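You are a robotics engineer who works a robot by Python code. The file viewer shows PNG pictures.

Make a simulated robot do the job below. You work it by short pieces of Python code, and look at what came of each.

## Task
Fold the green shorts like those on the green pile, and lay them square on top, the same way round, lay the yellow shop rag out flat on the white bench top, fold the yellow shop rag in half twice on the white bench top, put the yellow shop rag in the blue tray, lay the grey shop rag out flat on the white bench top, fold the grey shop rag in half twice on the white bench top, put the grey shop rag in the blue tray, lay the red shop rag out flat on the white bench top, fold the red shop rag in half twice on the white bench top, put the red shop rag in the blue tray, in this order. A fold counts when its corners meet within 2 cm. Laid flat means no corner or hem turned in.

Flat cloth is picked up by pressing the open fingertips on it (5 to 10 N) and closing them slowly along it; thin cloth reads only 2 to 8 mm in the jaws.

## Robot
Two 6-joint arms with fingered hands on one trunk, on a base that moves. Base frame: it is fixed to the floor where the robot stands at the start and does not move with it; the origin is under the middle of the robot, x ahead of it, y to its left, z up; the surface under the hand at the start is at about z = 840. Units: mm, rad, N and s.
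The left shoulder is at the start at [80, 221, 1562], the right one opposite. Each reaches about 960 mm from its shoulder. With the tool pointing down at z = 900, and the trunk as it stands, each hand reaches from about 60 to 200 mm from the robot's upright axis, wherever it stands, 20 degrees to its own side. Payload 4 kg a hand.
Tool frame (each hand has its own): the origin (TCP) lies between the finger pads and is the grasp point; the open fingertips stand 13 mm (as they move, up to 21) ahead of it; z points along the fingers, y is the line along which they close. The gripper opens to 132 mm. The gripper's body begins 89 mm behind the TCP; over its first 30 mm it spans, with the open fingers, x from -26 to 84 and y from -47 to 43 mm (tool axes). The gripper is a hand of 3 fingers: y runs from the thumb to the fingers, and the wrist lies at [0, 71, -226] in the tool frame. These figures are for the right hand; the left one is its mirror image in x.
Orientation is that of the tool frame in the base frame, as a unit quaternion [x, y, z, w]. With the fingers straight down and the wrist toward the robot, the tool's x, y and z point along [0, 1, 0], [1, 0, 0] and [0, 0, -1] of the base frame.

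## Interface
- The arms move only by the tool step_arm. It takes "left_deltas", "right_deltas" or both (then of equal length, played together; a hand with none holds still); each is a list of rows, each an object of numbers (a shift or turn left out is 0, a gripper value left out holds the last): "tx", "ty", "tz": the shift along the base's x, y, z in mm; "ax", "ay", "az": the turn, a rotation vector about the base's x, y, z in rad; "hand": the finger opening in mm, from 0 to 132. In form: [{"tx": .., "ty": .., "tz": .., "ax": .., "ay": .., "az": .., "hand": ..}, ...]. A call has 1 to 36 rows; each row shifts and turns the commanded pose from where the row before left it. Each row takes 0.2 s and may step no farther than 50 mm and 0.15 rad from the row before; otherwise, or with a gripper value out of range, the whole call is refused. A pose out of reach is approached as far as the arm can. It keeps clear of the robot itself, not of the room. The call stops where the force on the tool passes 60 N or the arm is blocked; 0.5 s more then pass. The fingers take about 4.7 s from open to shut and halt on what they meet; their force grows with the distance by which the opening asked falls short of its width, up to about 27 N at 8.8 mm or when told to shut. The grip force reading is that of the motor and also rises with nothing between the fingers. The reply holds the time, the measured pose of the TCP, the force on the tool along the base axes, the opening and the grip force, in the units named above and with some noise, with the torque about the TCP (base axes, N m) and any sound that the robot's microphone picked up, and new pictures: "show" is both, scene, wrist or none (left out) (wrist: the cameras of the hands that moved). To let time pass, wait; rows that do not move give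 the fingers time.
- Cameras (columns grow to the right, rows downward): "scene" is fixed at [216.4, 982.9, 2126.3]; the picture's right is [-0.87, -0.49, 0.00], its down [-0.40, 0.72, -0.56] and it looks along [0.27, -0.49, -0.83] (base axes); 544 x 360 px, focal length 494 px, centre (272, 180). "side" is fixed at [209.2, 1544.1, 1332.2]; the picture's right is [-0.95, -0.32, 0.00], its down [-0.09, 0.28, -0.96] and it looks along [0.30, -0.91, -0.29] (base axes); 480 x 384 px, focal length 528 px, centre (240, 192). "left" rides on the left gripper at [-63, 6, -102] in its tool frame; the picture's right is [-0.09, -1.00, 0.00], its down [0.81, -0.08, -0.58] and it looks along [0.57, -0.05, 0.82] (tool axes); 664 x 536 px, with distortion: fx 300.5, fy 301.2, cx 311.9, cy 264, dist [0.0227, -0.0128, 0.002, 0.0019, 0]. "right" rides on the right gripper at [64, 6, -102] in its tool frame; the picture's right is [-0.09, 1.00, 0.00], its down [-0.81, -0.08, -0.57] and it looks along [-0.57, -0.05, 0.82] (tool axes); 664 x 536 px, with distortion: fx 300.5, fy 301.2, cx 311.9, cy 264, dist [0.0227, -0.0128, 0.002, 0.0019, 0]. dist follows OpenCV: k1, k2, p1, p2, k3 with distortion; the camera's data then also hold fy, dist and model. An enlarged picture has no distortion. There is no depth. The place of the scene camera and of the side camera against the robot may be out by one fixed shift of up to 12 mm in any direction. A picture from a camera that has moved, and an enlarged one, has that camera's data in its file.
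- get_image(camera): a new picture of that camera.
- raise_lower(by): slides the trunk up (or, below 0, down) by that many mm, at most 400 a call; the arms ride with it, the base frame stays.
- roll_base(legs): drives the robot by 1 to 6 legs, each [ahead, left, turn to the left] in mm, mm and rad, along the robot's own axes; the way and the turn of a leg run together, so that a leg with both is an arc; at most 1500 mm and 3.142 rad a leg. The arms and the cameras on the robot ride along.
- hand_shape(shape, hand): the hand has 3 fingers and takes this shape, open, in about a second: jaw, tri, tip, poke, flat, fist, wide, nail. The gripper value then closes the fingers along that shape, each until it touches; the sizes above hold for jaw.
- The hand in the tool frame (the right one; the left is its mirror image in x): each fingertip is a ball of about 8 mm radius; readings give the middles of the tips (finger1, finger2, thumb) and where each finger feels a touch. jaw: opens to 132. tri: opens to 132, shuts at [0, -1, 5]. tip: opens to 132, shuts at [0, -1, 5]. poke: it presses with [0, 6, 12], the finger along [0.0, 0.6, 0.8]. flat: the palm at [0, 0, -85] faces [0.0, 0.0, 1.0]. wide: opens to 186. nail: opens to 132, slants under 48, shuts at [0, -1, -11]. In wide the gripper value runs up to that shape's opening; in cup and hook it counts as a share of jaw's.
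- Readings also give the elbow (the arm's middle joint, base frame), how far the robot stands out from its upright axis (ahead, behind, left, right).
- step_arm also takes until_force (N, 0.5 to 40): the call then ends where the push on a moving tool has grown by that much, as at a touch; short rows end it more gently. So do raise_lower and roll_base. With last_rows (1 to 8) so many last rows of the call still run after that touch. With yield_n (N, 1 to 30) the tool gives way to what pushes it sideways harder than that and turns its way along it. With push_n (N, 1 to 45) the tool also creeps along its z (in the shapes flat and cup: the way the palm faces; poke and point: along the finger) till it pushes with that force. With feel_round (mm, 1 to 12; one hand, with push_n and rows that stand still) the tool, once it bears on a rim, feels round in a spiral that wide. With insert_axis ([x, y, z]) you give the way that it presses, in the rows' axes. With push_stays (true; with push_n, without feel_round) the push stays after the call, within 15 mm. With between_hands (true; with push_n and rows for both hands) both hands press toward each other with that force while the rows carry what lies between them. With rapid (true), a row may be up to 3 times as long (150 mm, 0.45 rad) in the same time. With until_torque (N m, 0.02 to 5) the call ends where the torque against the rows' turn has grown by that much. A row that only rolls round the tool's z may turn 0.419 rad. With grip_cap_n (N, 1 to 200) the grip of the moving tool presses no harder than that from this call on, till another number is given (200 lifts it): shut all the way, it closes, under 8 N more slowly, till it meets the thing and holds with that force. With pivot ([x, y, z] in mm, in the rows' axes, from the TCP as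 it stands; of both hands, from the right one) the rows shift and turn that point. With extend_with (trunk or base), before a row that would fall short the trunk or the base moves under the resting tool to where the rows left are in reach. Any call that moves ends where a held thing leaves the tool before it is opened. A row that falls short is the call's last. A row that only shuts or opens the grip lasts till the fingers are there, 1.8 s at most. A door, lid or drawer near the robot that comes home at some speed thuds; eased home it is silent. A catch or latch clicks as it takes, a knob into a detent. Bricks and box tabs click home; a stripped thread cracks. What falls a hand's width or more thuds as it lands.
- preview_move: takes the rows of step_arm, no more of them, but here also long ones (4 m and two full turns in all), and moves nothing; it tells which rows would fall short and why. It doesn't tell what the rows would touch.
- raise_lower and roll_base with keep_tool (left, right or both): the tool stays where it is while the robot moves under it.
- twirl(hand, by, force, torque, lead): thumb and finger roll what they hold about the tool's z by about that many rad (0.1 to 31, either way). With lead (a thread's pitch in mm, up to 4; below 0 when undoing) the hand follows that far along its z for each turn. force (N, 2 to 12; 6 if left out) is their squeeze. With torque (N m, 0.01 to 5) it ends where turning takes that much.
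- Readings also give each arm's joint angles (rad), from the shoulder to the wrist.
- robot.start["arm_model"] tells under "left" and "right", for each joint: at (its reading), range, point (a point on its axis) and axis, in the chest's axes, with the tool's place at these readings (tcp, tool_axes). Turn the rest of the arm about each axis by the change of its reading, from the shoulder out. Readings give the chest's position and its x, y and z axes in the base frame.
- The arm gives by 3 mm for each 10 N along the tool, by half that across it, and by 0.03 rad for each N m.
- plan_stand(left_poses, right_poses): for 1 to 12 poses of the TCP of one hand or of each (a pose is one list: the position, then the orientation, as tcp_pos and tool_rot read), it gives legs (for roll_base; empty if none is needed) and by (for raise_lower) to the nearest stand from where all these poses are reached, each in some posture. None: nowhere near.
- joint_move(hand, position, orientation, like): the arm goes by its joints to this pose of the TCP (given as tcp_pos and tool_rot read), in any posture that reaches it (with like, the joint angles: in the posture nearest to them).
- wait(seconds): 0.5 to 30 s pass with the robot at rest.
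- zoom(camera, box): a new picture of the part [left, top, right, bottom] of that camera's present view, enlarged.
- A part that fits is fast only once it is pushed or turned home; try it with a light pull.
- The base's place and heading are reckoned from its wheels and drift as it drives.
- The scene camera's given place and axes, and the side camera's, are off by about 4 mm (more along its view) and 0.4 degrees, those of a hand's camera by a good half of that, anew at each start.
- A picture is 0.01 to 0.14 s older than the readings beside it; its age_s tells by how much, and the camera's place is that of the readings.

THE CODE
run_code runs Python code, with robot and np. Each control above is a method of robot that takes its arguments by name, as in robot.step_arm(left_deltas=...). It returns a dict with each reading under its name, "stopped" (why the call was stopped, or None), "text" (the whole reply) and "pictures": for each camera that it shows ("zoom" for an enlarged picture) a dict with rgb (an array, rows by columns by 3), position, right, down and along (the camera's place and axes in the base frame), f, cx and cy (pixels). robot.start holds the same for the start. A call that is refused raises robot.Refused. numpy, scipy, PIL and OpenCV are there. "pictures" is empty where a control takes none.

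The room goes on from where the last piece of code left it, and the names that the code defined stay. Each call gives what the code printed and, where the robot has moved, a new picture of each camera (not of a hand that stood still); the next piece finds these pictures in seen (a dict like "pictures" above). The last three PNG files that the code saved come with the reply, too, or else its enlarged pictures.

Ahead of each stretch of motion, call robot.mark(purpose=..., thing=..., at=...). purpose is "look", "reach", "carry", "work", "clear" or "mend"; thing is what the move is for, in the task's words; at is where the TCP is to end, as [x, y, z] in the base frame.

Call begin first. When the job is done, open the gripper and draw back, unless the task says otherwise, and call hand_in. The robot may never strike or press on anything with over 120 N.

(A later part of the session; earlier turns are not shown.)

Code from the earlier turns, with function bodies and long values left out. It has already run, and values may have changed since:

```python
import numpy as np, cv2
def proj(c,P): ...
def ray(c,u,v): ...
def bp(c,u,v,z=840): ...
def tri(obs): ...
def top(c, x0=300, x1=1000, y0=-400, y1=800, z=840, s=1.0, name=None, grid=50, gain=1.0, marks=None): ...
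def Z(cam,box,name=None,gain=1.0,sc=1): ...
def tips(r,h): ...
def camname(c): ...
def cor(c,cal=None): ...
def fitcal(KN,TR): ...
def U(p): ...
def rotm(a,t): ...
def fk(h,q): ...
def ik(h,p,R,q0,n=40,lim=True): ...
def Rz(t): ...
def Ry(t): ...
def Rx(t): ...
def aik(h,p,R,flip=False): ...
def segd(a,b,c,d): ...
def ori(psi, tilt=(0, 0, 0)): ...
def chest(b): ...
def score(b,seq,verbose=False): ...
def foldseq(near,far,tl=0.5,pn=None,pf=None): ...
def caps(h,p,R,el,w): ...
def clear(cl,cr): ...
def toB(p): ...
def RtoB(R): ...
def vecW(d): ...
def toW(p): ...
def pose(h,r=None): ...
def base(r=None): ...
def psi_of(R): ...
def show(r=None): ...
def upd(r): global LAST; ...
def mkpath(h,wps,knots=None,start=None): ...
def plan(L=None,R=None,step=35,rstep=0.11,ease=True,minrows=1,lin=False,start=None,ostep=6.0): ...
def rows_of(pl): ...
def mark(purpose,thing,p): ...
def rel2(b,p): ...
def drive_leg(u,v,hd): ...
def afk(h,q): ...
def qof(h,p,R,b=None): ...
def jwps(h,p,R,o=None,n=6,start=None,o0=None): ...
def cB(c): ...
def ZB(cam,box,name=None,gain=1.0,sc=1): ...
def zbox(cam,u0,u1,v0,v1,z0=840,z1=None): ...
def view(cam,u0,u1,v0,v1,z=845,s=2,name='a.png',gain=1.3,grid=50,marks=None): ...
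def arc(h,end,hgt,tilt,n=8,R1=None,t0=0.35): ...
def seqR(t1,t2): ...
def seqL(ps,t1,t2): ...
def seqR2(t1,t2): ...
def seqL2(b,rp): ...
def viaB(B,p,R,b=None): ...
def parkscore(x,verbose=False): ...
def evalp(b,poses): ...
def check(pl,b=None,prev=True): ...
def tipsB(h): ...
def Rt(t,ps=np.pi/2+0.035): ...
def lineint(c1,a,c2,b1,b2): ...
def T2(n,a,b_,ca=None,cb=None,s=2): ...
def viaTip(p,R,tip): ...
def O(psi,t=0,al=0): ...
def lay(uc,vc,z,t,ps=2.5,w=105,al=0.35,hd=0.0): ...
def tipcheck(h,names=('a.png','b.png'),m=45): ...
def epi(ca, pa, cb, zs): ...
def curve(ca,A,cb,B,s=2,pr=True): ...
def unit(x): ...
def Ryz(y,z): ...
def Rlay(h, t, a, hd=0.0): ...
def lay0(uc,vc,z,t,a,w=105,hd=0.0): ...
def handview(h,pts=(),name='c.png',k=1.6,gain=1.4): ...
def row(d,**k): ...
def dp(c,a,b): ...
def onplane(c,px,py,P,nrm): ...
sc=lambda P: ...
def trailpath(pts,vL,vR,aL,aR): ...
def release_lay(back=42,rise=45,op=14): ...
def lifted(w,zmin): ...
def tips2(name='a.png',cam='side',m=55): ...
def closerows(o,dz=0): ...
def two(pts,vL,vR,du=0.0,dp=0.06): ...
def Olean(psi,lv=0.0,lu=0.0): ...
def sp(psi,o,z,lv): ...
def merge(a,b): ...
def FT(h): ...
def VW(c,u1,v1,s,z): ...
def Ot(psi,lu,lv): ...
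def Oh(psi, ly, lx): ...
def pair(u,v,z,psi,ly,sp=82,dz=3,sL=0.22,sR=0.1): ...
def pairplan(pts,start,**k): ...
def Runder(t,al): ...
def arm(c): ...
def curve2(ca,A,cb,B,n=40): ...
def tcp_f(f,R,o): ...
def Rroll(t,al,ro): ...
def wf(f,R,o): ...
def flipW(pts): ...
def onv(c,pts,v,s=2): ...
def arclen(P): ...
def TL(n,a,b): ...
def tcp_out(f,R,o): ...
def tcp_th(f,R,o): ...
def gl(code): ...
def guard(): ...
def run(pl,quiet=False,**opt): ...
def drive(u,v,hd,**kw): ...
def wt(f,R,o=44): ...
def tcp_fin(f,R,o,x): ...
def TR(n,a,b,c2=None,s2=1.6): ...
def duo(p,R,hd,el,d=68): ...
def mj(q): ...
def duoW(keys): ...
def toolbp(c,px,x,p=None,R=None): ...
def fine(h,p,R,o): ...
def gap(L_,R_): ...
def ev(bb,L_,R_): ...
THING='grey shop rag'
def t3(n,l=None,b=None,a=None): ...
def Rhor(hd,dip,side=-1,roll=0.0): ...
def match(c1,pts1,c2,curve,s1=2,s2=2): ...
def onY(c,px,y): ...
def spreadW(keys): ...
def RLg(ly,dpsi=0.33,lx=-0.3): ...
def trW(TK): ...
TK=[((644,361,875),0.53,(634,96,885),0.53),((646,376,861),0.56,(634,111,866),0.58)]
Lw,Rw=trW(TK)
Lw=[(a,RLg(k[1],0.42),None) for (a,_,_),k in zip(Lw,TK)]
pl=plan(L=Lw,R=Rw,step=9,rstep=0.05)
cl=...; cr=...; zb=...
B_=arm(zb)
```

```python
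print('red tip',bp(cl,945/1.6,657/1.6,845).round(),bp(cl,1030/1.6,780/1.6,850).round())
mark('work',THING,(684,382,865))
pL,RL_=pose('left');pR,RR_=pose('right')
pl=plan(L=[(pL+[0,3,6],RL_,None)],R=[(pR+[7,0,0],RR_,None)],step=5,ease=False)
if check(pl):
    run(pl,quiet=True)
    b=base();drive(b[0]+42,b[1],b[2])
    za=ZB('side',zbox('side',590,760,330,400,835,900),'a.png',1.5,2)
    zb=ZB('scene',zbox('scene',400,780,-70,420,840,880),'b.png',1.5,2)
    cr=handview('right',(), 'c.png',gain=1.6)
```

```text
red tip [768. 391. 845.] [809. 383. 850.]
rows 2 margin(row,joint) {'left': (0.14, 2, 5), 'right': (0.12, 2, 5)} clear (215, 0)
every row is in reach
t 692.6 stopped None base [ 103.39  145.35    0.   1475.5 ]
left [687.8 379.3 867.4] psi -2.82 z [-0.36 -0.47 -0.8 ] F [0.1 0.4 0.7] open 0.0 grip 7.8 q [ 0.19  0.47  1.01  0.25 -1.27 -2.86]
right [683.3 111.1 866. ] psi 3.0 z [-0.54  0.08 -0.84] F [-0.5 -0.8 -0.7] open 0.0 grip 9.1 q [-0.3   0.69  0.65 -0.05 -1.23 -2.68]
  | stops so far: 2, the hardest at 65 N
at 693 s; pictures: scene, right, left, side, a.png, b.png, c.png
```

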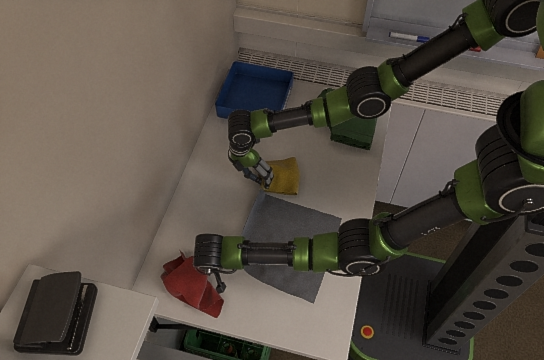

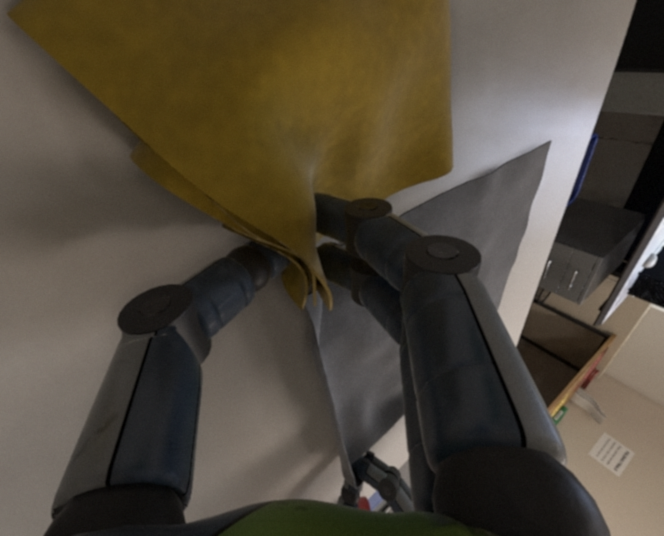

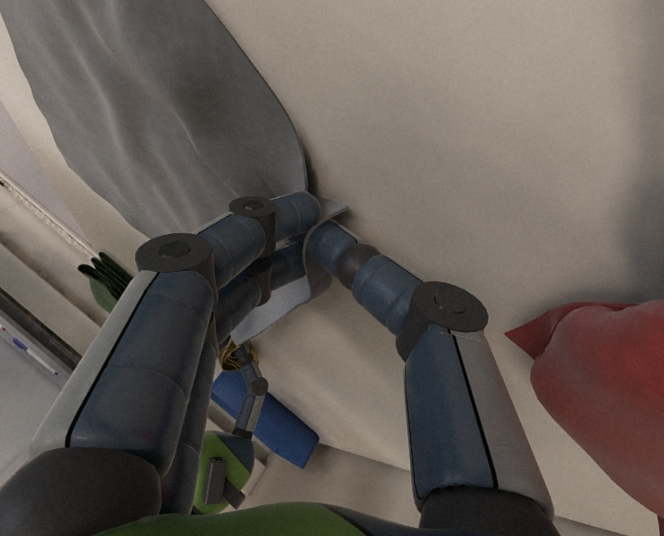

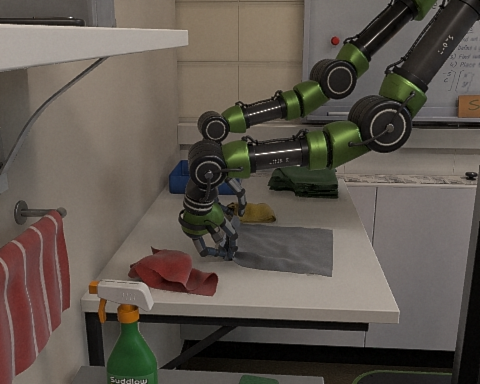

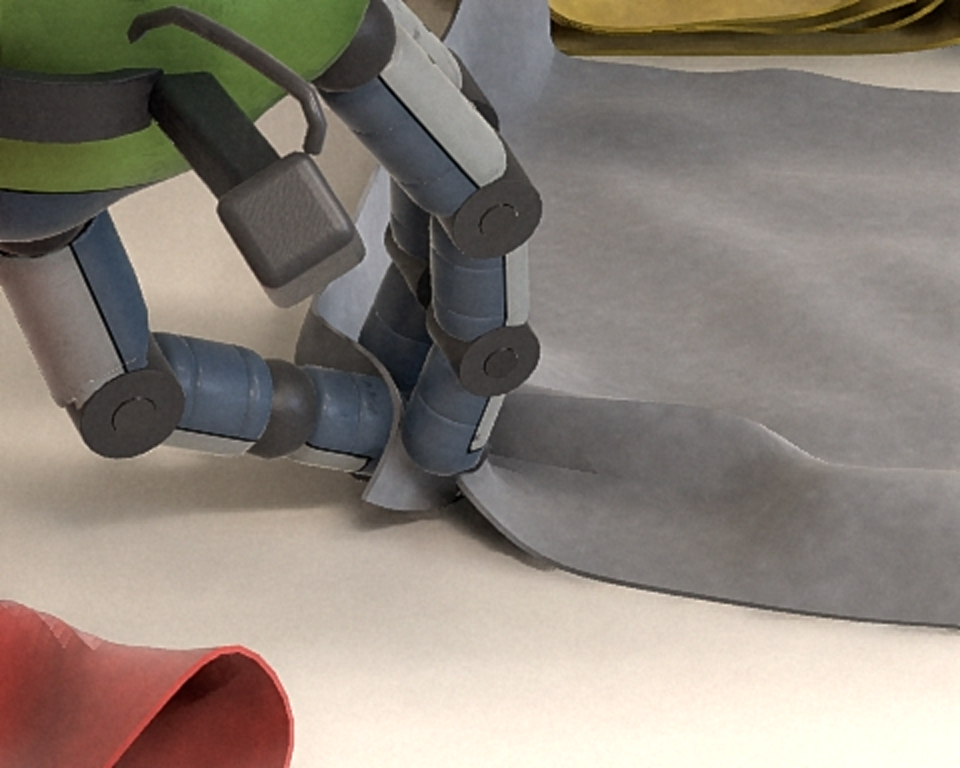

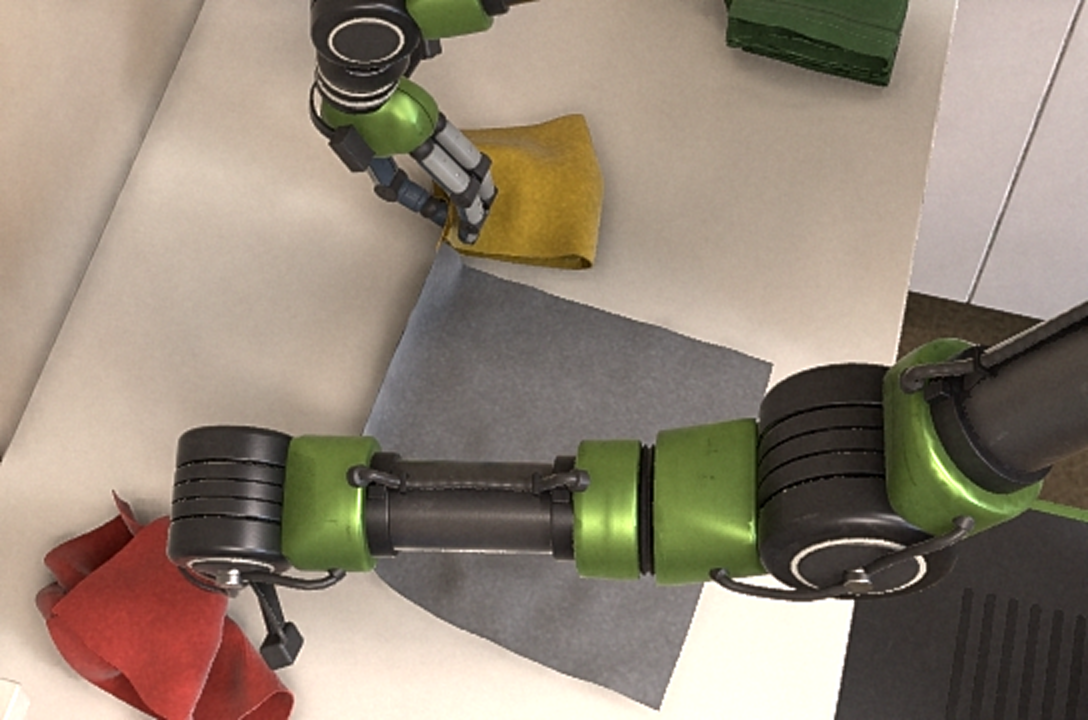

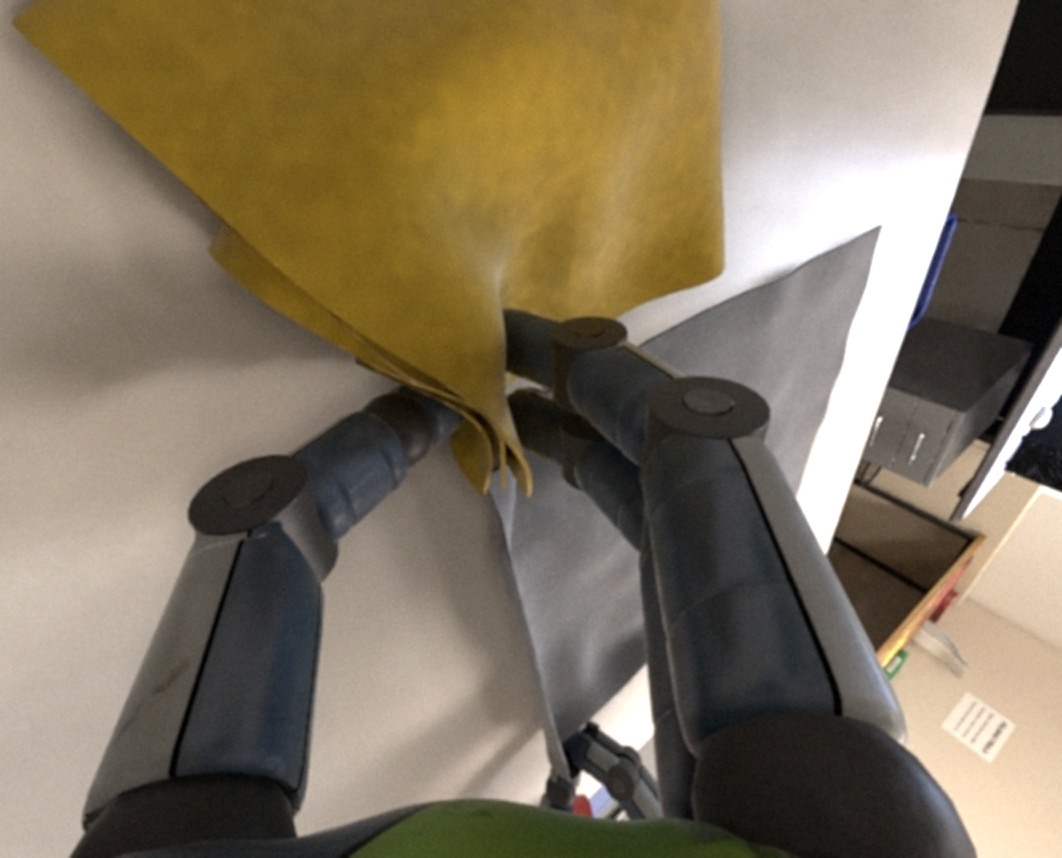

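```python
tL=np.array(tipsB('left'));tR=np.array(tipsB('right'));print(tL.round(1),tR.round(1))
thL=tL[2];thR=tR[2]
RLa=RLg(0.5,0.42);RLb=RLg(0.4,0.45,-0.25);RLc_=RLg(0.25,0.6,-0.2)
RRa=Oh(np.pi-0.14,0.52,0);RRb=Oh(np.pi-0.16,0.42,0);RRc=Oh(np.pi-0.25,0.25,0)
Lw=[wt(thL+[7,2,-2],RLa,14),wt(thL+[22,7,-2],RLb,30),wt(thL+[32,12,22],RLb,36),wt(thL+[28,25,85],RLc_,36)]
Rw=[wt(thR+[7,0,-1],RRa,14),wt(thR+[26,0,-1],RRb,32),wt(thR+[38,-2,24],RRb,38),wt(thR+[32,-15,85],RRc,36)]
pl=plan(L=Lw,R=Rw,step=12,rstep=0.06,ostep=5.5)
if check(pl):
    mark('clear',THING,Lw[-1][0])
    run(pl)
    upd(robot.wait(seconds=1))
    za=ZB('side',zbox('side',430,780,20,440,835,880),'a.png',1.5,2)
    cl=handview('left',(), 'b.png',gain=1.6)
    cr=handview('right',(), 'c.png',gain=1.6)
```

```text
[[676.6 385.4 861.5]
 [687.7 364.6 868.8]
 [691.9 378.5 859.9]] [[671.  100.8 864.5]
 [674.6 124.2 865.5]
 [689.3 110.9 856.4]]
rows 16 margin(row,joint) {'left': (0.14, 0, 5), 'right': (0.13, 0, 5)} clear (213, 16)
every row is in reach
t 696.9 stopped None base [ 103.44  145.13    0.   1475.5 ]
left [698.5 390.1 955. ] psi -2.57 z [-0.09 -0.3  -0.95] F [-0.3 -1.4  1.5] open 36.1 grip 0.1 q [ 0.11  0.29  1.57 -0.06 -1.38 -2.59]
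right [697.  101.7 951.9] psi 2.89 z [-0.24  0.06 -0.97] F [-0.3  0.4 -0.3] open 35.0 grip 0.1 q [-0.34  0.43  1.36 -0.25 -1.42 -2.55]
  | left joints allow a turn about the tool's z of: [0.349, -1.222]
  | right joints allow a turn about the tool's z of: [1.396, -0.349]
  | stops so far: 2, the hardest at 65 N
at 698 s; pictures: scene, right, left, side, a.png, b.png, c.png
```

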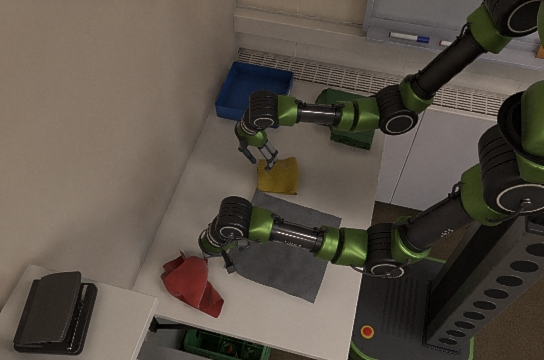

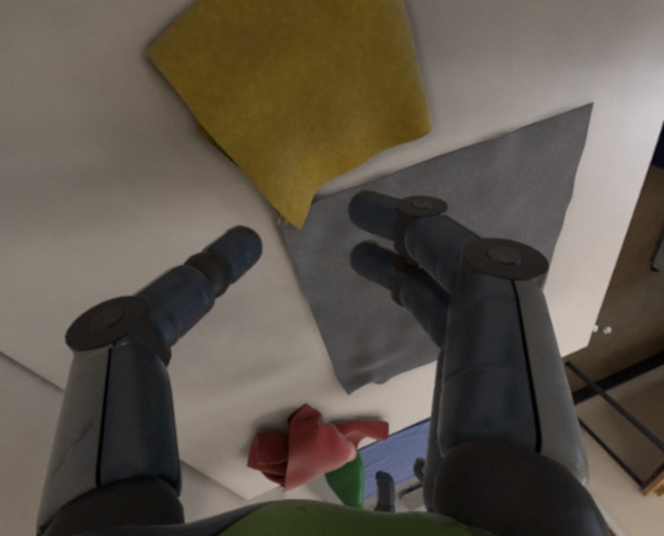

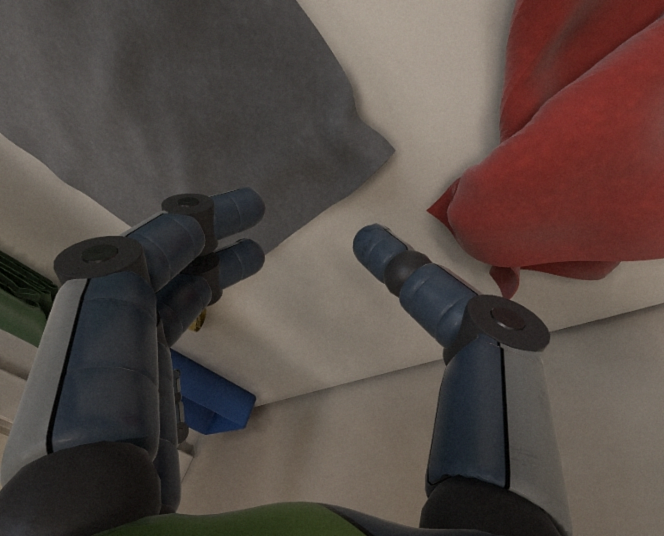

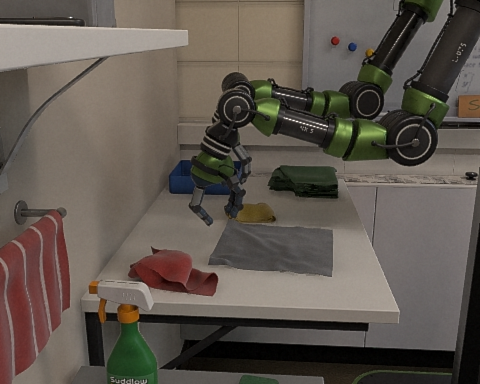

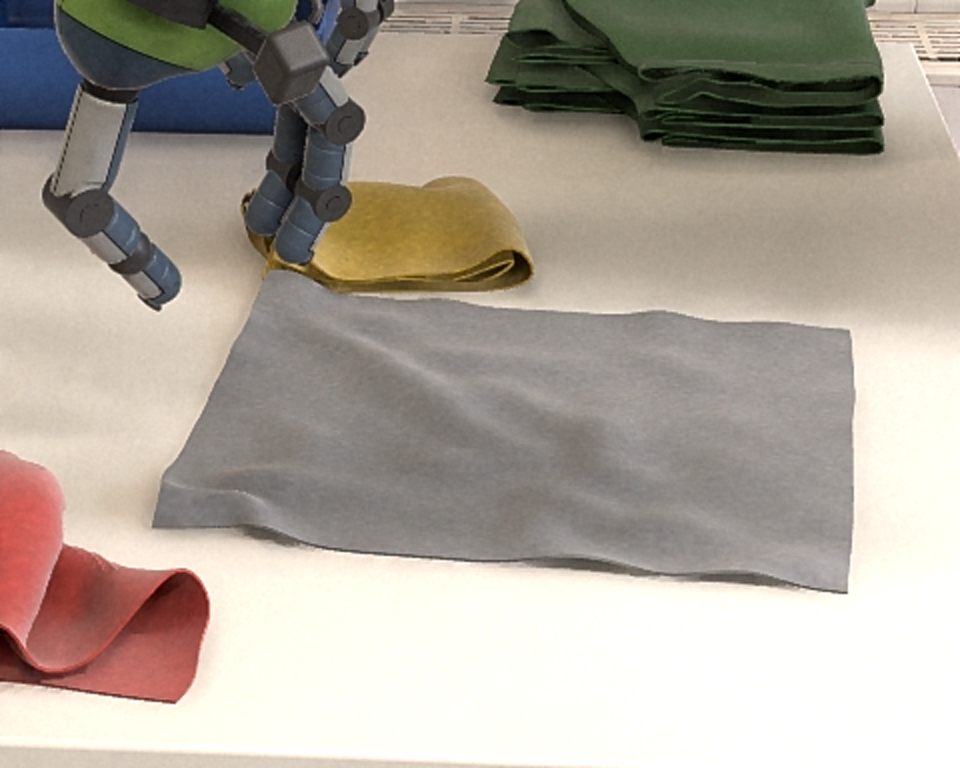

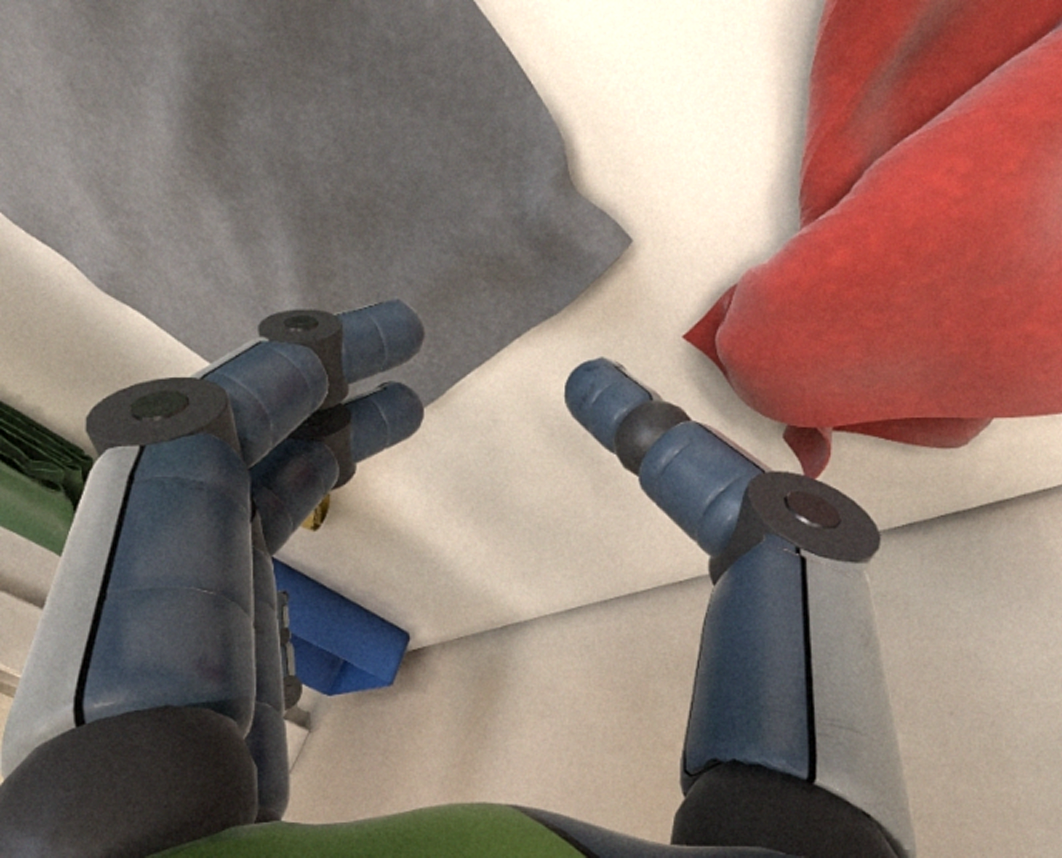

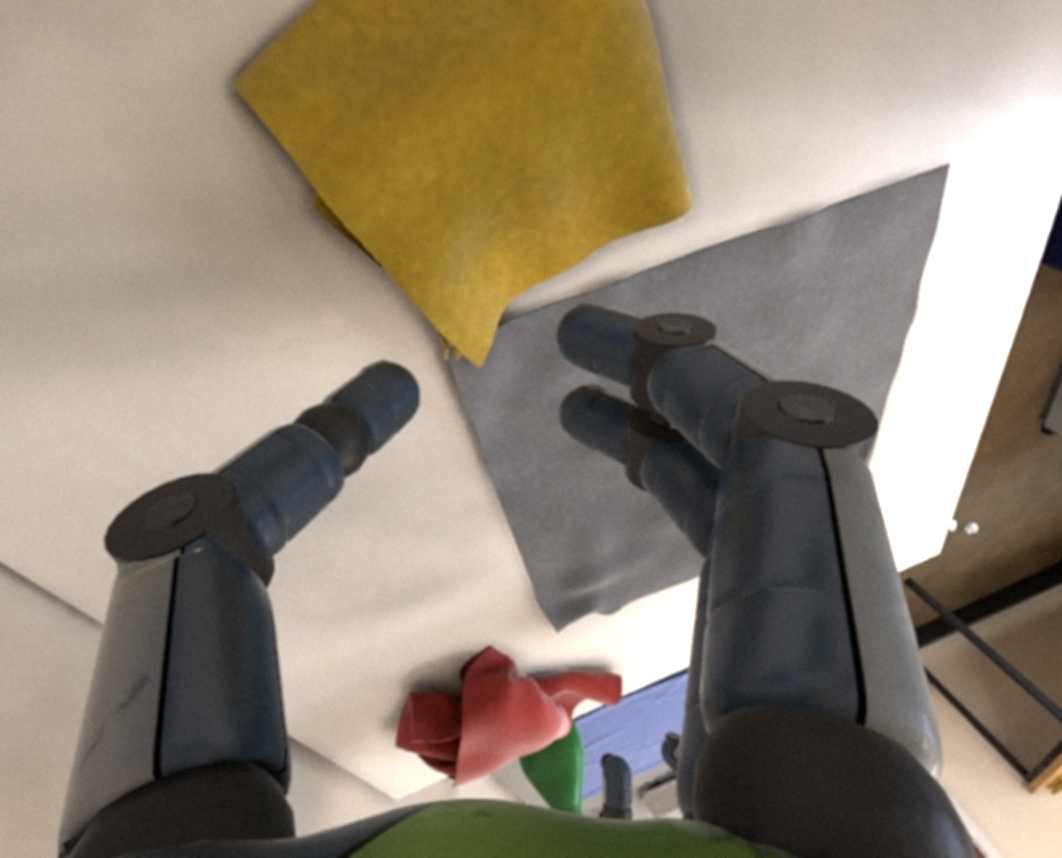

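```python
zb=ZB('scene',zbox('scene',420,760,-30,460,840,860),'b.png',1.5,2)
z1=ZB('right',[250,170,370,267],'c.png',1.7,2)
z2=ZB('side',zbox('side',610,740,120,150,835,880),'a.png',1.5,2)
A_=arm(za);B_=arm(zb)
print('Q',bp(cr,948/1.6,164/1.6,842).round(),bp(A_,850/2,330/2,842).round())
print('Qp',bp(cl,633/1.6,240/1.6,842).round(),bp(A_,152/2,526/2,842).round(),bp(cr,557/1.6,630/1.6,842).round())
print('D',bp(A_,847/2,592/2,842).round())
print('hump',tri([(cl,572/1.6,185/1.6),(A_,245/2,524/2)]))
```

```text
Q [443. 158. 842.] [435. 161. 842.]
Qp [723. 401. 842.] [728. 397. 842.] [726. 401. 842.]
D [462. 434. 842.]
hump (array([690.3, 400.8, 845.9]), [0.7, 0.7])
at 698 s; pictures: b.png, c.png, a.png
```

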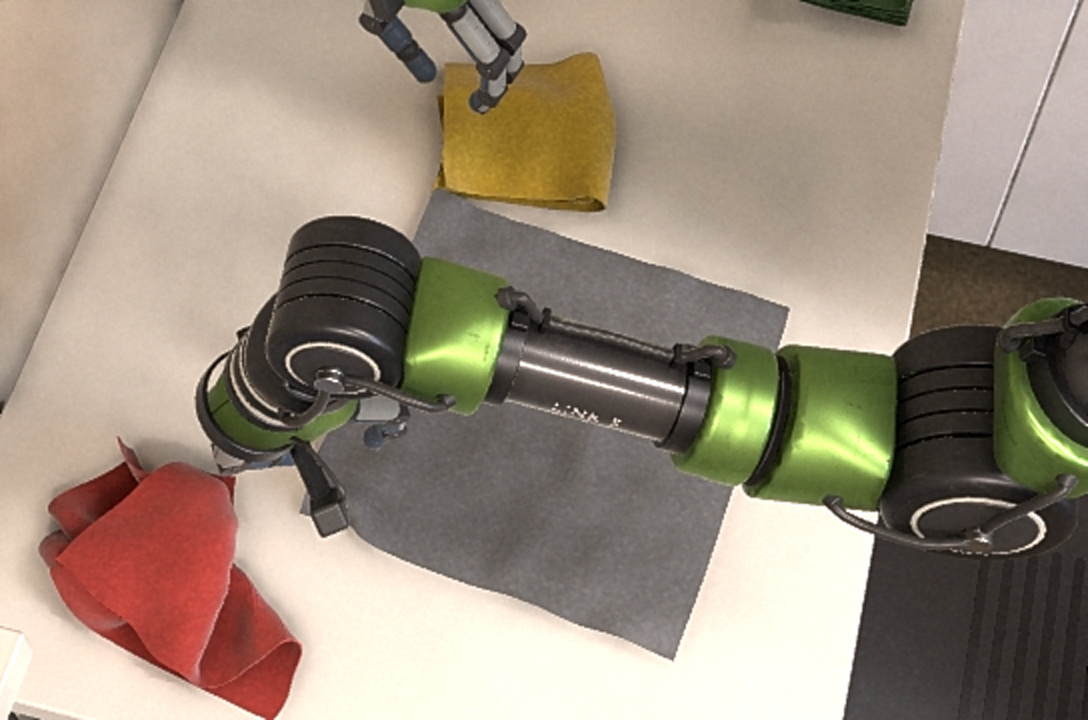

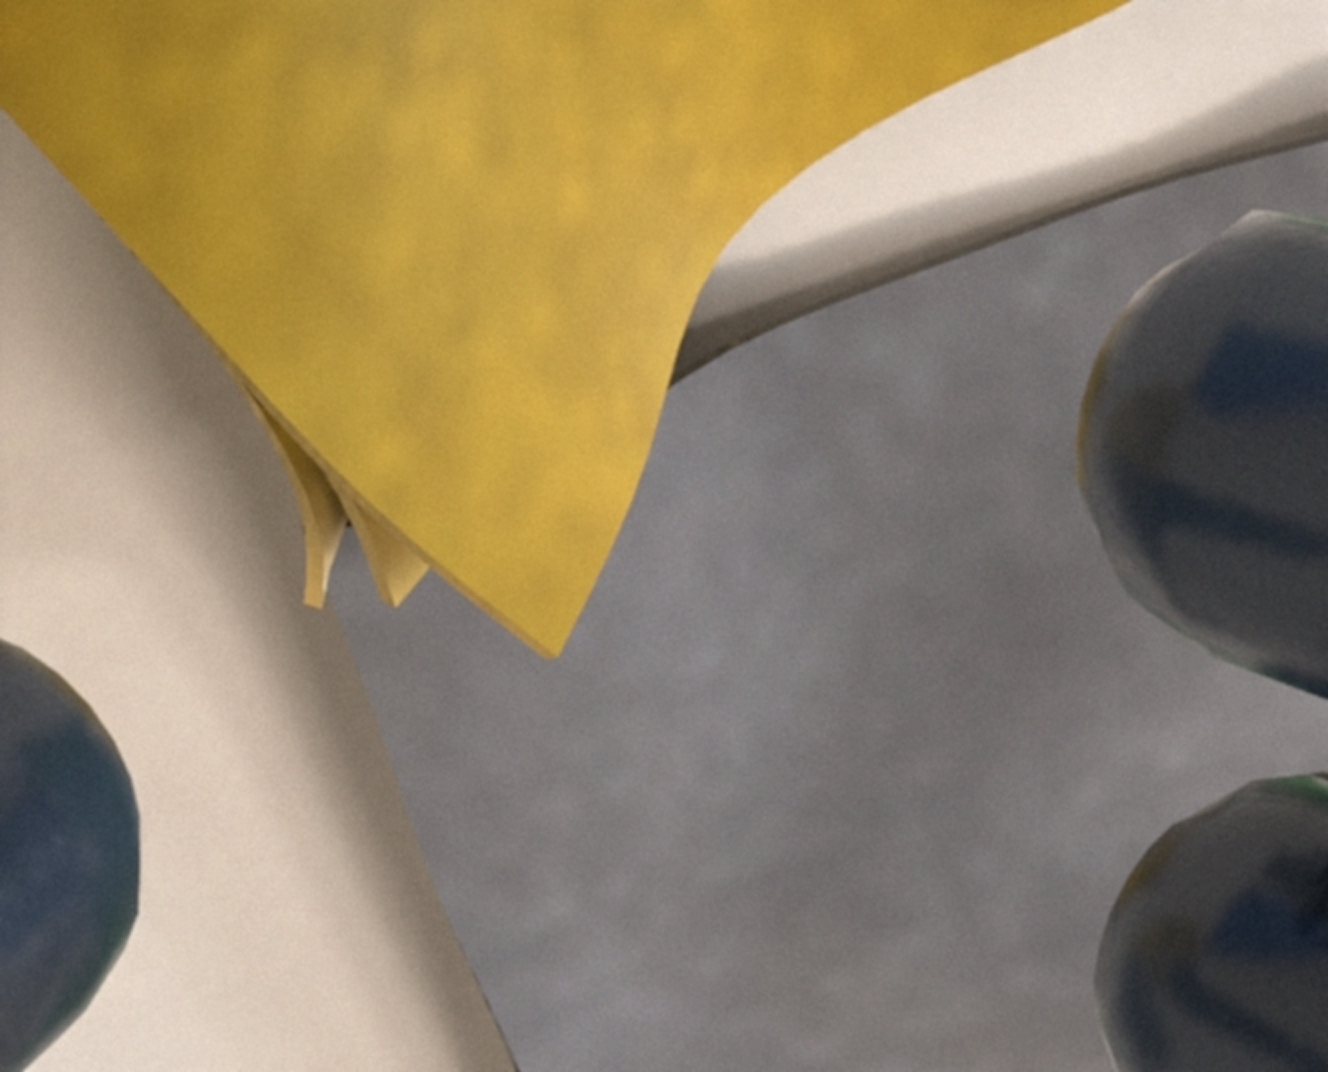

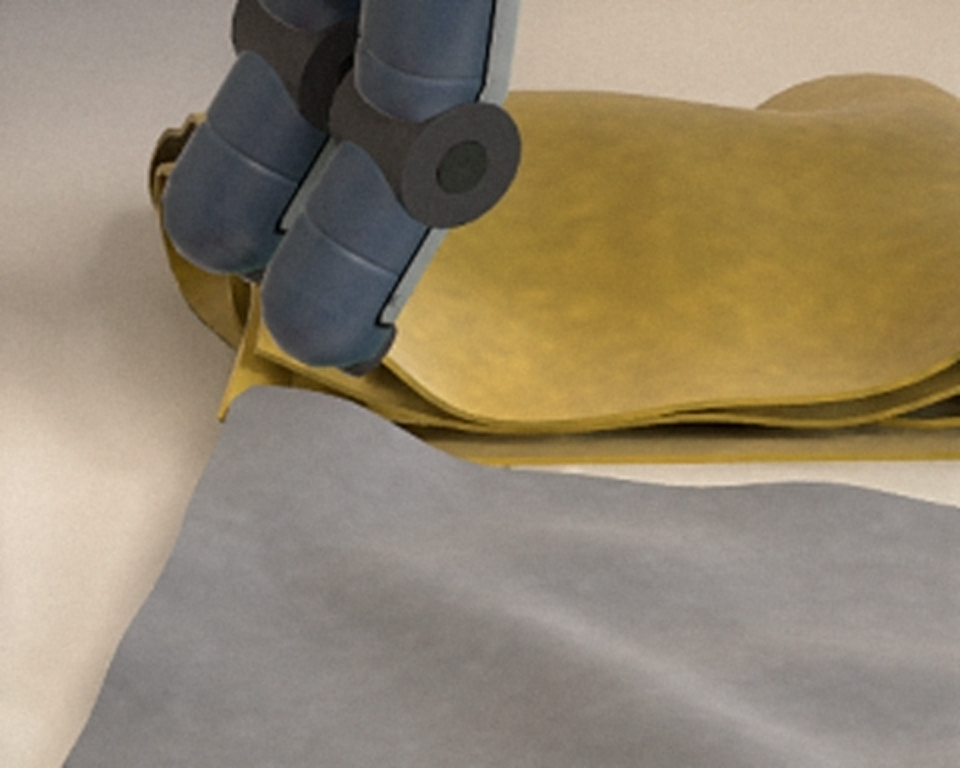

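```python
print('P',tri([(cr,460/1.6,350/1.6),(arm(z2),255/2,388/2)]),bp(B_,437/2,188/2,851).round(),'Q',bp(B_,790/2,308/2,842).round(),'D',bp(B_,674/2,660/2,842).round(),'Qp',bp(B_,301/2,511/2,842).round())
import itertools
def Rtr(psi,t,lu=0.0):
    # hand at psi, pointing toward -v by t and toward +u by lu
    return Olean(psi,-t,lu)
print(Rtr(-np.pi/2,0.4,0.2)[:,2].round(2),Rtr(np.pi/2,0.4,0.2)[:,2].round(2))
res=[]
for bb in[(103,145,0,1475),(103,145,0,1535),(70,220,0,1475),(70,220,0,1535),(50,270,0,1500)]:
  for near in('left','right'):
    far='right' if near=='left' else 'left'
    for pn,pf in itertools.product((-1,1),(-1,1)):
      for lun,luf in[(0,0),(0.2,0.2),(0.25,-0.1),(0.3,0.1)]:
        mm=9;cm=999
        for dv,z,t in[(0,851,0),(-80,985,0),(-40,930,0.3),(40,864,0.5)]:
            P_={near:(np.array([483,293+dv,z],float),Rtr(pn*np.pi/2-0.11,t,lun)),far:(np.array([682,270+dv,z],float),Rtr(pf*np.pi/2-0.11,t,luf))}
            o,cc=evalp(np.array(bb,float),P_);mm=min(mm,o['left'][1],o['right'][1]);cm=min(cm,cc)
        res.append((round(float(min(mm,cm/100)),2),round(float(mm),2),round(cm),bb,near,pn,pf,lun,luf))
for r_ in sorted(res,key=lambda x:-x[0])[:14]: print(r_)
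print([r_ for r_ in sorted(res,key=lambda x:-x[0]) if r_[3]==(103,145,0,1475)][:5])
```

```text
P (array([703.5, 135.1, 854.1]), [0.5, 0.5]) [705. 133. 851.] Q [435. 163. 842.] D [462. 438. 842.] Qp [727. 399. 842.]
[ 0.19 -0.39 -0.9 ] [ 0.19 -0.39 -0.9 ]
(0.12, 0.12, 16, (50, 270, 0, 1500), 'right', -1, 1, 0.2, 0.2)
(0.07, 0.07, 49, (70, 220, 0, 1475), 'left', 1, -1, 0.2, 0.2)
(0.04, 0.04, 11, (103, 145, 0, 1535), 'right', -1, 1, 0.3, 0.1)
(0.02, 0.02, 27, (70, 220, 0, 1535), 'right', -1, 1, 0.2, 0.2)
(0.02, 0.02, 38, (50, 270, 0, 1500), 'left', 1, -1, 0.2, 0.2)
(-0.01, -0.01, 59, (50, 270, 0, 1500), 'right', -1, 1, 0.3, 0.1)
(-0.02, -0.02, 41, (70, 220, 0, 1475), 'right', -1, 1, 0.25, -0.1)
(-0.05, 0.3, -5, (70, 220, 0, 1475), 'right', -1, 1, 0.3, 0.1)
(-0.07, -0.07, 52, (70, 220, 0, 1475), 'left', 1, -1, 0.3, 0.1)
(-0.09, -0.09, 7, (103, 145, 0, 1535), 'right', -1, 1, 0, 0)
(-0.1, 0.15, -10, (70, 220, 0, 1475), 'right', -1, 1, 0, 0)
(-0.11, -0.11, 49, (70, 220, 0, 1535), 'right', -1, 1, 0.3, 0.1)
(-0.12, -0.12, 42, (50, 270, 0, 1500), 'left', 1, -1, 0.3, 0.1)
(-0.13, -0.13, 7, (103, 145, 0, 1475), 'left', -1, -1, 0.2, 0.2)
[(-0.13, -0.13, 7, (103, 145, 0, 1475), 'left', -1, -1, 0.2, 0.2), (-0.13, -0.13, 59, (103, 145, 0, 1475), 'left', 1, -1, 0.2, 0.2), (-0.16, 0.15, -16, (103, 145, 0, 1475), 'right', -1, 1, 0.25, -0.1), (-0.25, -0.25, 14, (103, 145, 0, 1475), 'left', -1, -1, 0.3, 0.1), (-0.25, -0.25, 79, (103, 145, 0, 1475), 'left', 1, -1, 0.3, 0.1)]
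at 698 s; pictures: none, as the robot has not moved
```

```python
Pg,Qg,Dg,Qp=np.array([705,133.]),np.array([438,161.]),np.array([462,436.]),np.array([726,400.])
mN=(Qg+Dg)/2;mF=(Pg+Qp)/2;ax_=(mF-mN)/np.linalg.norm(mF-mN);print(mN,mF,np.arctan2(ax_[1],ax_[0]),np.linalg.norm(mF-mN))
Np=mN+ax_*32;Fp=mF-ax_*32
res=[]
for hd_ in(-0.7,-0.45,0,0.45,0.7):
  for bu in(0,60,120):
    for bv in np.array([-60,20,100])+270-hd_*480:
      if bv<10 or bv>480: continue
      for tz in(1475,1535):
        bb=(bu,bv,hd_,tz)
        for near in(('left',) if hd_>0 else ('right',) if hd_<0 else('left','right')):
          far='right' if near=='left' else 'left'
          for pn,pf in itertools.product((-1,1),(-1,1)):
            mm=9;cm=999
            for du,dv,z,t,lu in[(0,0,851,0,0.08),(0,-60,985,0,0.15),(-115,-20,985,0.1,0.15),(-115,110,864,0.5,0.15)]:
                P_={near:(np.r_[Np+[du,dv],z],Rtr(pn*np.pi/2-0.11,t,lu)),far:(np.r_[Fp+[du,dv],z],Rtr(pf*np.pi/2-0.11,t,lu*0.5))}
                o,cc=evalp(np.array(bb,float),P_);mm=min(mm,o['left'][1],o['right'][1]);cm=min(cm,cc)
                if mm<-0.05 or cm<-5: break
            res.append((round(float(min(mm,cm/100)),2),round(float(mm),2),round(cm),tuple(round(float(x),2) for x in bb),near,pn,pf))
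for r_ in sorted(res,key=lambda x:-x[0])[:16]: print(r_)
```

```text
[450.  298.5] [715.5 266.5] -0.11994871508565697 267.4214838041252
(0.32, 0.38, 32, (120.0, 426.0, -0.45, 1535.0), 'right', -1, 1)
(0.25, 0.25, 26, (60.0, 426.0, -0.45, 1535.0), 'right', -1, 1)
(0.23, 0.23, 28, (120.0, 426.0, -0.45, 1475.0), 'right', -1, 1)
(0.22, 0.27, 22, (60.0, 426.0, -0.45, 1475.0), 'right', -1, 1)
(0.21, 0.21, 35, (60.0, 34.0, 0.7, 1475.0), 'left', -1, -1)
(0.19, 0.19, 19, (0.0, 426.0, -0.45, 1475.0), 'right', -1, 1)
(0.19, 0.19, 51, (120.0, 34.0, 0.7, 1475.0), 'left', -1, -1)
(0.17, 0.35, 17, (120.0, 370.0, 0.0, 1535.0), 'left', 1, -1)
(0.16, 0.16, 26, (60.0, 370.0, 0.0, 1535.0), 'left', 1, -1)
(0.11, 0.11, 34, (60.0, 290.0, 0.0, 1475.0), 'left', 1, -1)
(0.09, 0.09, 74, (60.0, 154.0, 0.45, 1535.0), 'left', 1, -1)
(0.08, 0.08, 19, (120.0, 370.0, 0.0, 1475.0), 'right', -1, 1)
(0.08, 0.08, 43, (120.0, 34.0, 0.7, 1535.0), 'left', -1, -1)
(0.07, 0.07, 62, (0.0, 154.0, 0.45, 1475.0), 'left', 1, -1)
(0.06, 0.06, 51, (60.0, 290.0, 0.0, 1535.0), 'left', 1, -1)
(0.06, 0.28, 6, (60.0, 370.0, 0.0, 1475.0), 'left', 1, -1)
at 698 s; pictures: none, as the robot has not moved
```

```python
from scipy.optimize import minimize
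def score(x,near,pn,pf,verbose=False):
    far='right' if near=='left' else 'left'
    bb=np.array([x[0]*100,x[1]*100,x[2],1500+x[3]*100]);pen=0
    pen+=max(0,bb[0]-180)/100+max(0,-60-bb[0])/100+max(0,20-bb[1])/100+max(0,bb[1]-400)/100+max(0,abs(bb[2])-0.5)+max(0,bb[3]-1560)/100
    lp=np.clip(x[4:6],-0.15,0.15);la=np.clip(x[6:8],-0.45,0.45);vals=[]
    for du,dv,z,t,lu in[(0,0,851,0,lp),(0,-60,985,0,la),(-115,-20,985,0.1,la),(-115,110,864,0.45,la)]:
        P_={near:(np.r_[Np+[du,dv],z],Rtr(pn*np.pi/2-0.11,t,lu[0])),far:(np.r_[Fp+[du,dv],z],Rtr(pf*np.pi/2-0.11,t,lu[1]))}
        o,cc=evalp(bb,P_);vals+=[o['left'][1],o['right'][1],cc/100]
        if verbose: print('   ',ev(bb,P_['left'],P_['right']),round(cc))
    return -(min(vals)-pen)
rng=np.random.default_rng(0);BEST={}
for near,pn,pf in[('left',-1,1),('right',1,-1),('left',-1,-1),('left',1,-1),('right',-1,-1),('left',1,1),('right',1,1)]:
    bs=None
    for k in range(3):
        x0=np.r_[rng.uniform(0,1.3),rng.uniform(1,3.8),(0.3 if near=='left' else -0.3)*rng.uniform(0,1.5),0,0.1,0,0.2,0]
        r_=minimize(score,x0,args=(near,pn,pf),method='Nelder-Mead',options=dict(maxfev=500,initial_simplex=np.vstack([x0,x0+np.diag([0.5,0.8,0.2,0.3,0.05,0.1,0.15,0.15])])))
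        if bs is None or r_.fun<bs.fun: bs=r_
    BEST[(near,pn,pf)]=bs.x;print(near,pn,pf,round(-bs.fun,2),bs.x.round(2))
```

```text
left -1 1 -0.29 [ 1.7   1.94  0.23 -0.03 -0.25 -0.06  0.78  0.45]
right 1 -1 -0.04 [ 0.85  4.   -0.49  0.6   0.1   0.09  0.64  0.1 ]
left -1 -1 0.34 [ 0.72  1.07  0.5   0.1   0.21 -0.14  0.64  0.15]
left 1 -1 0.52 [ 0.62  2.64  0.37  0.6  -0.03  0.09  0.48  0.05]
right -1 -1 0.04 [ 0.59  3.87 -0.5   0.47  0.15  0.15  0.46  0.31]
left 1 1 -0.09 [ 0.83  2.63  0.48  0.48 -0.24  0.29  0.93  0.26]
right 1 1 0.1 [ 0.14  4.   -0.47  0.26  0.03  0.04  0.46 -0.15]
at 698 s; pictures: none, as the robot has not moved
```

```python
def F1keys(pn,pf,lp,la):
    out=[]
    for du,dv,z,t,k,yaw in[(0,0,851.5,0,0,-0.12),(0,-15,905,0,0.4,-0.12),(-10,-55,972,0,1,-0.1),(-135,-20,975,0.1,1,0),(-138,25,958,0.22,1,0),(-138,75,922,0.34,1,0),(-138,118,884,0.44,1,0),(-138,145,863,0.5,1,0)]:
        c_=(Np+Fp)/2+[du,dv];d_=np.array([np.cos(yaw),np.sin(yaw)])*np.linalg.norm(Fp-Np)/2;lu=np.array(lp)*(1-k)+np.array(la)*k
        out.append(((np.r_[c_-d_,z],Rtr(pn*np.pi/2+yaw,t,lu[0])),(np.r_[c_+d_,z],Rtr(pf*np.pi/2+yaw,t,lu[1]))))
    return out
def sc2(x,pn,pf,hmax,verbose=False):
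    bb=np.array([x[0]*100,x[1]*100,np.clip(x[2],0,hmax),np.clip(1500+x[3]*100,1400,1540)]);pen=max(0,bb[0]-150)/100+max(0,bb[1]-370)/100+max(0,30-bb[1])/100
    vals=[]
    for L_,R_ in F1keys(pn,pf,np.clip(x[4:6],-0.1,0.1),np.clip(x[6:8],-0.35,0.35)):
        o,cc=evalp(bb,{'left':L_,'right':R_});vals+=[o['left'][1],o['right'][1],cc/100]
        if verbose: print('   ',ev(bb,L_,R_),round(cc))
    return -(min(vals)-pen)
for pn,pf,hmax in[(1,-1,0.0),(1,-1,0.3),(-1,-1,0.5)]:
    bs=None
    for k in range(3):
        x0=np.r_[rng.uniform(0,1),rng.uniform(2,3.5)-hmax*3,hmax,0.2,0.05,0,0.25,0]
        r_=minimize(sc2,x0,args=(pn,pf,hmax),method='Nelder-Mead',options=dict(maxfev=400,initial_simplex=np.vstack([x0,x0+np.diag([0.4,0.6,-0.1,-0.3,0.05,0.08,0.1,0.15])])))
        if bs is None or r_.fun<bs.fun: bs=r_
    print(pn,pf,hmax,round(-bs.fun,2),bs.x.round(2));sc2(bs.x,pn,pf,hmax,True)
```

```text
1 -1 0.0 0.29 [ 0.35  3.25 -0.08 -0.08  0.04  0.12 -0.03  0.22]
    L0.69/4 R0.29/2 61
    L0.57/4 R0.70/4 53
    L0.47/4 R0.56/4 36
    L0.49/2 R0.47/4 29
    L0.47/2 R0.54/4 39
    L0.45/4 R0.64/4 40
    L0.30/4 R0.77/4 40
    L0.29/4 R0.52/5 40
1 -1 0.3 0.44 [ 0.42  2.92  0.41  0.45 -0.02  0.06  0.39  0.08]
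    L0.58/4 R0.45/2 61
    L0.74/4 R0.74/4 74
    L0.83/4 R0.52/4 44
    L0.58/2 R0.48/4 51
    L0.59/2 R0.55/4 80
    L0.60/2 R0.65/4 97
    L0.44/4 R0.73/5 97
    L0.44/4 R0.44/5 97
-1 -1 0.5 0.2 [ 1.09  1.28  0.74  0.34  0.07 -0.13  0.53  0.36]
    L0.48/4 R0.60/4 49
    L0.39/4 R0.90/4 32
    L0.27/4 R0.75/2 20
    L0.20/4 R0.60/2 69
    L0.42/2 R0.52/5 83
    L0.51/2 R0.40/5 92
    L0.38/2 R0.29/5 94
    L0.29/1 R0.20/5 93
at 698 s; pictures: none, as the robot has not moved
```

```python
KF=F1keys(1,-1,(0.04,0.08),(0.0,0.2))
b=base();sh=np.array([b[0]-35,b[1]-325,0.])
pL,RL_=pose('left');pR,RR_=pose('right')
Lt=KF[0][0][0]+sh+[0,0,70];Rt_=KF[0][1][0]+sh+[0,0,70]
Lw=[(np.array([680,375,955.]),Olean(-1.7,-0.15,0.2),34),(np.array([655,330,945.]),Olean(-0.85,0,0.45),32),(np.array([625,270,935.]),Olean(0.0,0,0.48),30),(np.array([585,190,928.]),Olean(0.75,0,0.3),30),(Lt,KF[0][0][1],30)]
Rw=[(np.array([715,60,950.]),Olean(1.95,0,0.05),34),(np.array([735,35,942.]),Olean(1.0,0,0.32),32),(np.array([745,35,935.]),Olean(0.1,0,0.42),30),(np.array([750,60,928.]),Olean(-0.8,0,0.3),30),(Rt_,KF[0][1][1],30)]
pl=plan(L=Lw,R=Rw,step=35,rstep=0.14)
ok=check(pl)
print(Lt.round(),Rt_.round())
```

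```text
rows 36 margin(row,joint) {'left': (-0.08, 20, 4), 'right': (-0.0, 20, 4)} clear (57, 32)
left hand would fall short: row 17, 18, 19, 20, 21, 22, 23, 24, 25, 26, 27, 28, 29, 30, 31, 32, 33, 34, 35, 36 (row 17: joint 5 at its end (1 is at the shoulder); short by 8.0 mm and 0.105 rad; another posture of the arm reaches the last pose; with extend_with the robot looks for a place from which the rows are in reach)
[550. 115. 922.] [752.  91. 922.]
at 698 s; pictures: scene, side
```

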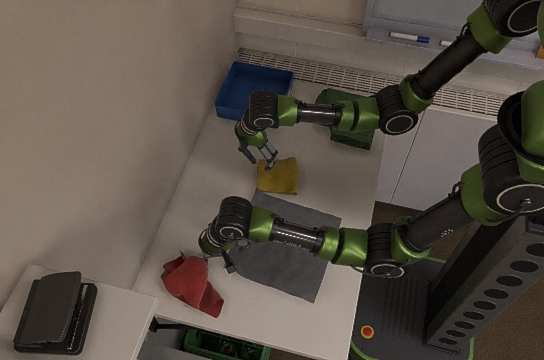

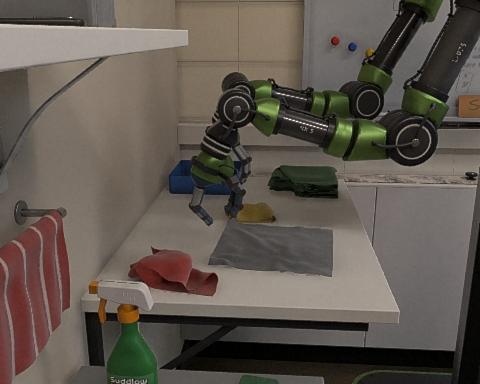

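```python
Lw=[(np.array([682,375,955.]),Olean(-1.75,-0.2,0.3),34),(np.array([665,330,945.]),Olean(-0.9,-0.1,0.62),32),(np.array([640,270,935.]),Olean(-0.05,0,0.72),30),(np.array([595,190,928.]),Olean(0.75,0,0.42),30),(Lt,KF[0][0][1],30)]
Rw=[(np.array([715,60,950.]),Olean(1.95,0,0.1),34),(np.array([740,30,942.]),Olean(1.0,0.05,0.45),32),(np.array([755,30,935.]),Olean(0.1,0,0.6),30),(np.array([755,58,928.]),Olean(-0.8,0,0.42),30),(Rt_,KF[0][1][1],30)]
pl=plan(L=Lw,R=Rw,step=35,rstep=0.145,ease=False)
ok=check(pl)
if ok and len(pl['left'][0])<=37:
    mark('reach',THING,KF[0][0][0])
    run(pl,quiet=True)
    drive(35,325,0)
    zb=ZB('scene',zbox('scene',420,760,-30,460,840,860),'b.png',1.5,2)
    za=ZB('side',zbox('side',430,780,100,440,835,930),'a.png',1.5,2)
```

```text
rows 33 margin(row,joint) {'left': (0.15, 23, 4), 'right': (0.13, 17, 4)} clear (53, 30)
every row is in reach
t 707.7 stopped None base [  31.96  330.48    0.   1475.5 ]
left [479.9 301.8 922. ] psi 1.46 z [ 0.03 -0.   -1.  ] F [ -2.1   5.2 -11. ] open 30.6 grip 0.0 q [-0.46  0.08  1.73  0.64 -1.52  1.96]
right [680.9 277.8 922. ] psi -1.69 z [ 0.08 -0.   -1.  ] F [-7.  -0.5  1.7] open 30.1 grip 0.1 q [-0.18  0.48  1.16  0.66 -1.38  1.8 ]
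  | stops so far: 2, the hardest at 65 N
at 708 s; pictures: scene, right, left, side, b.png, a.png
```

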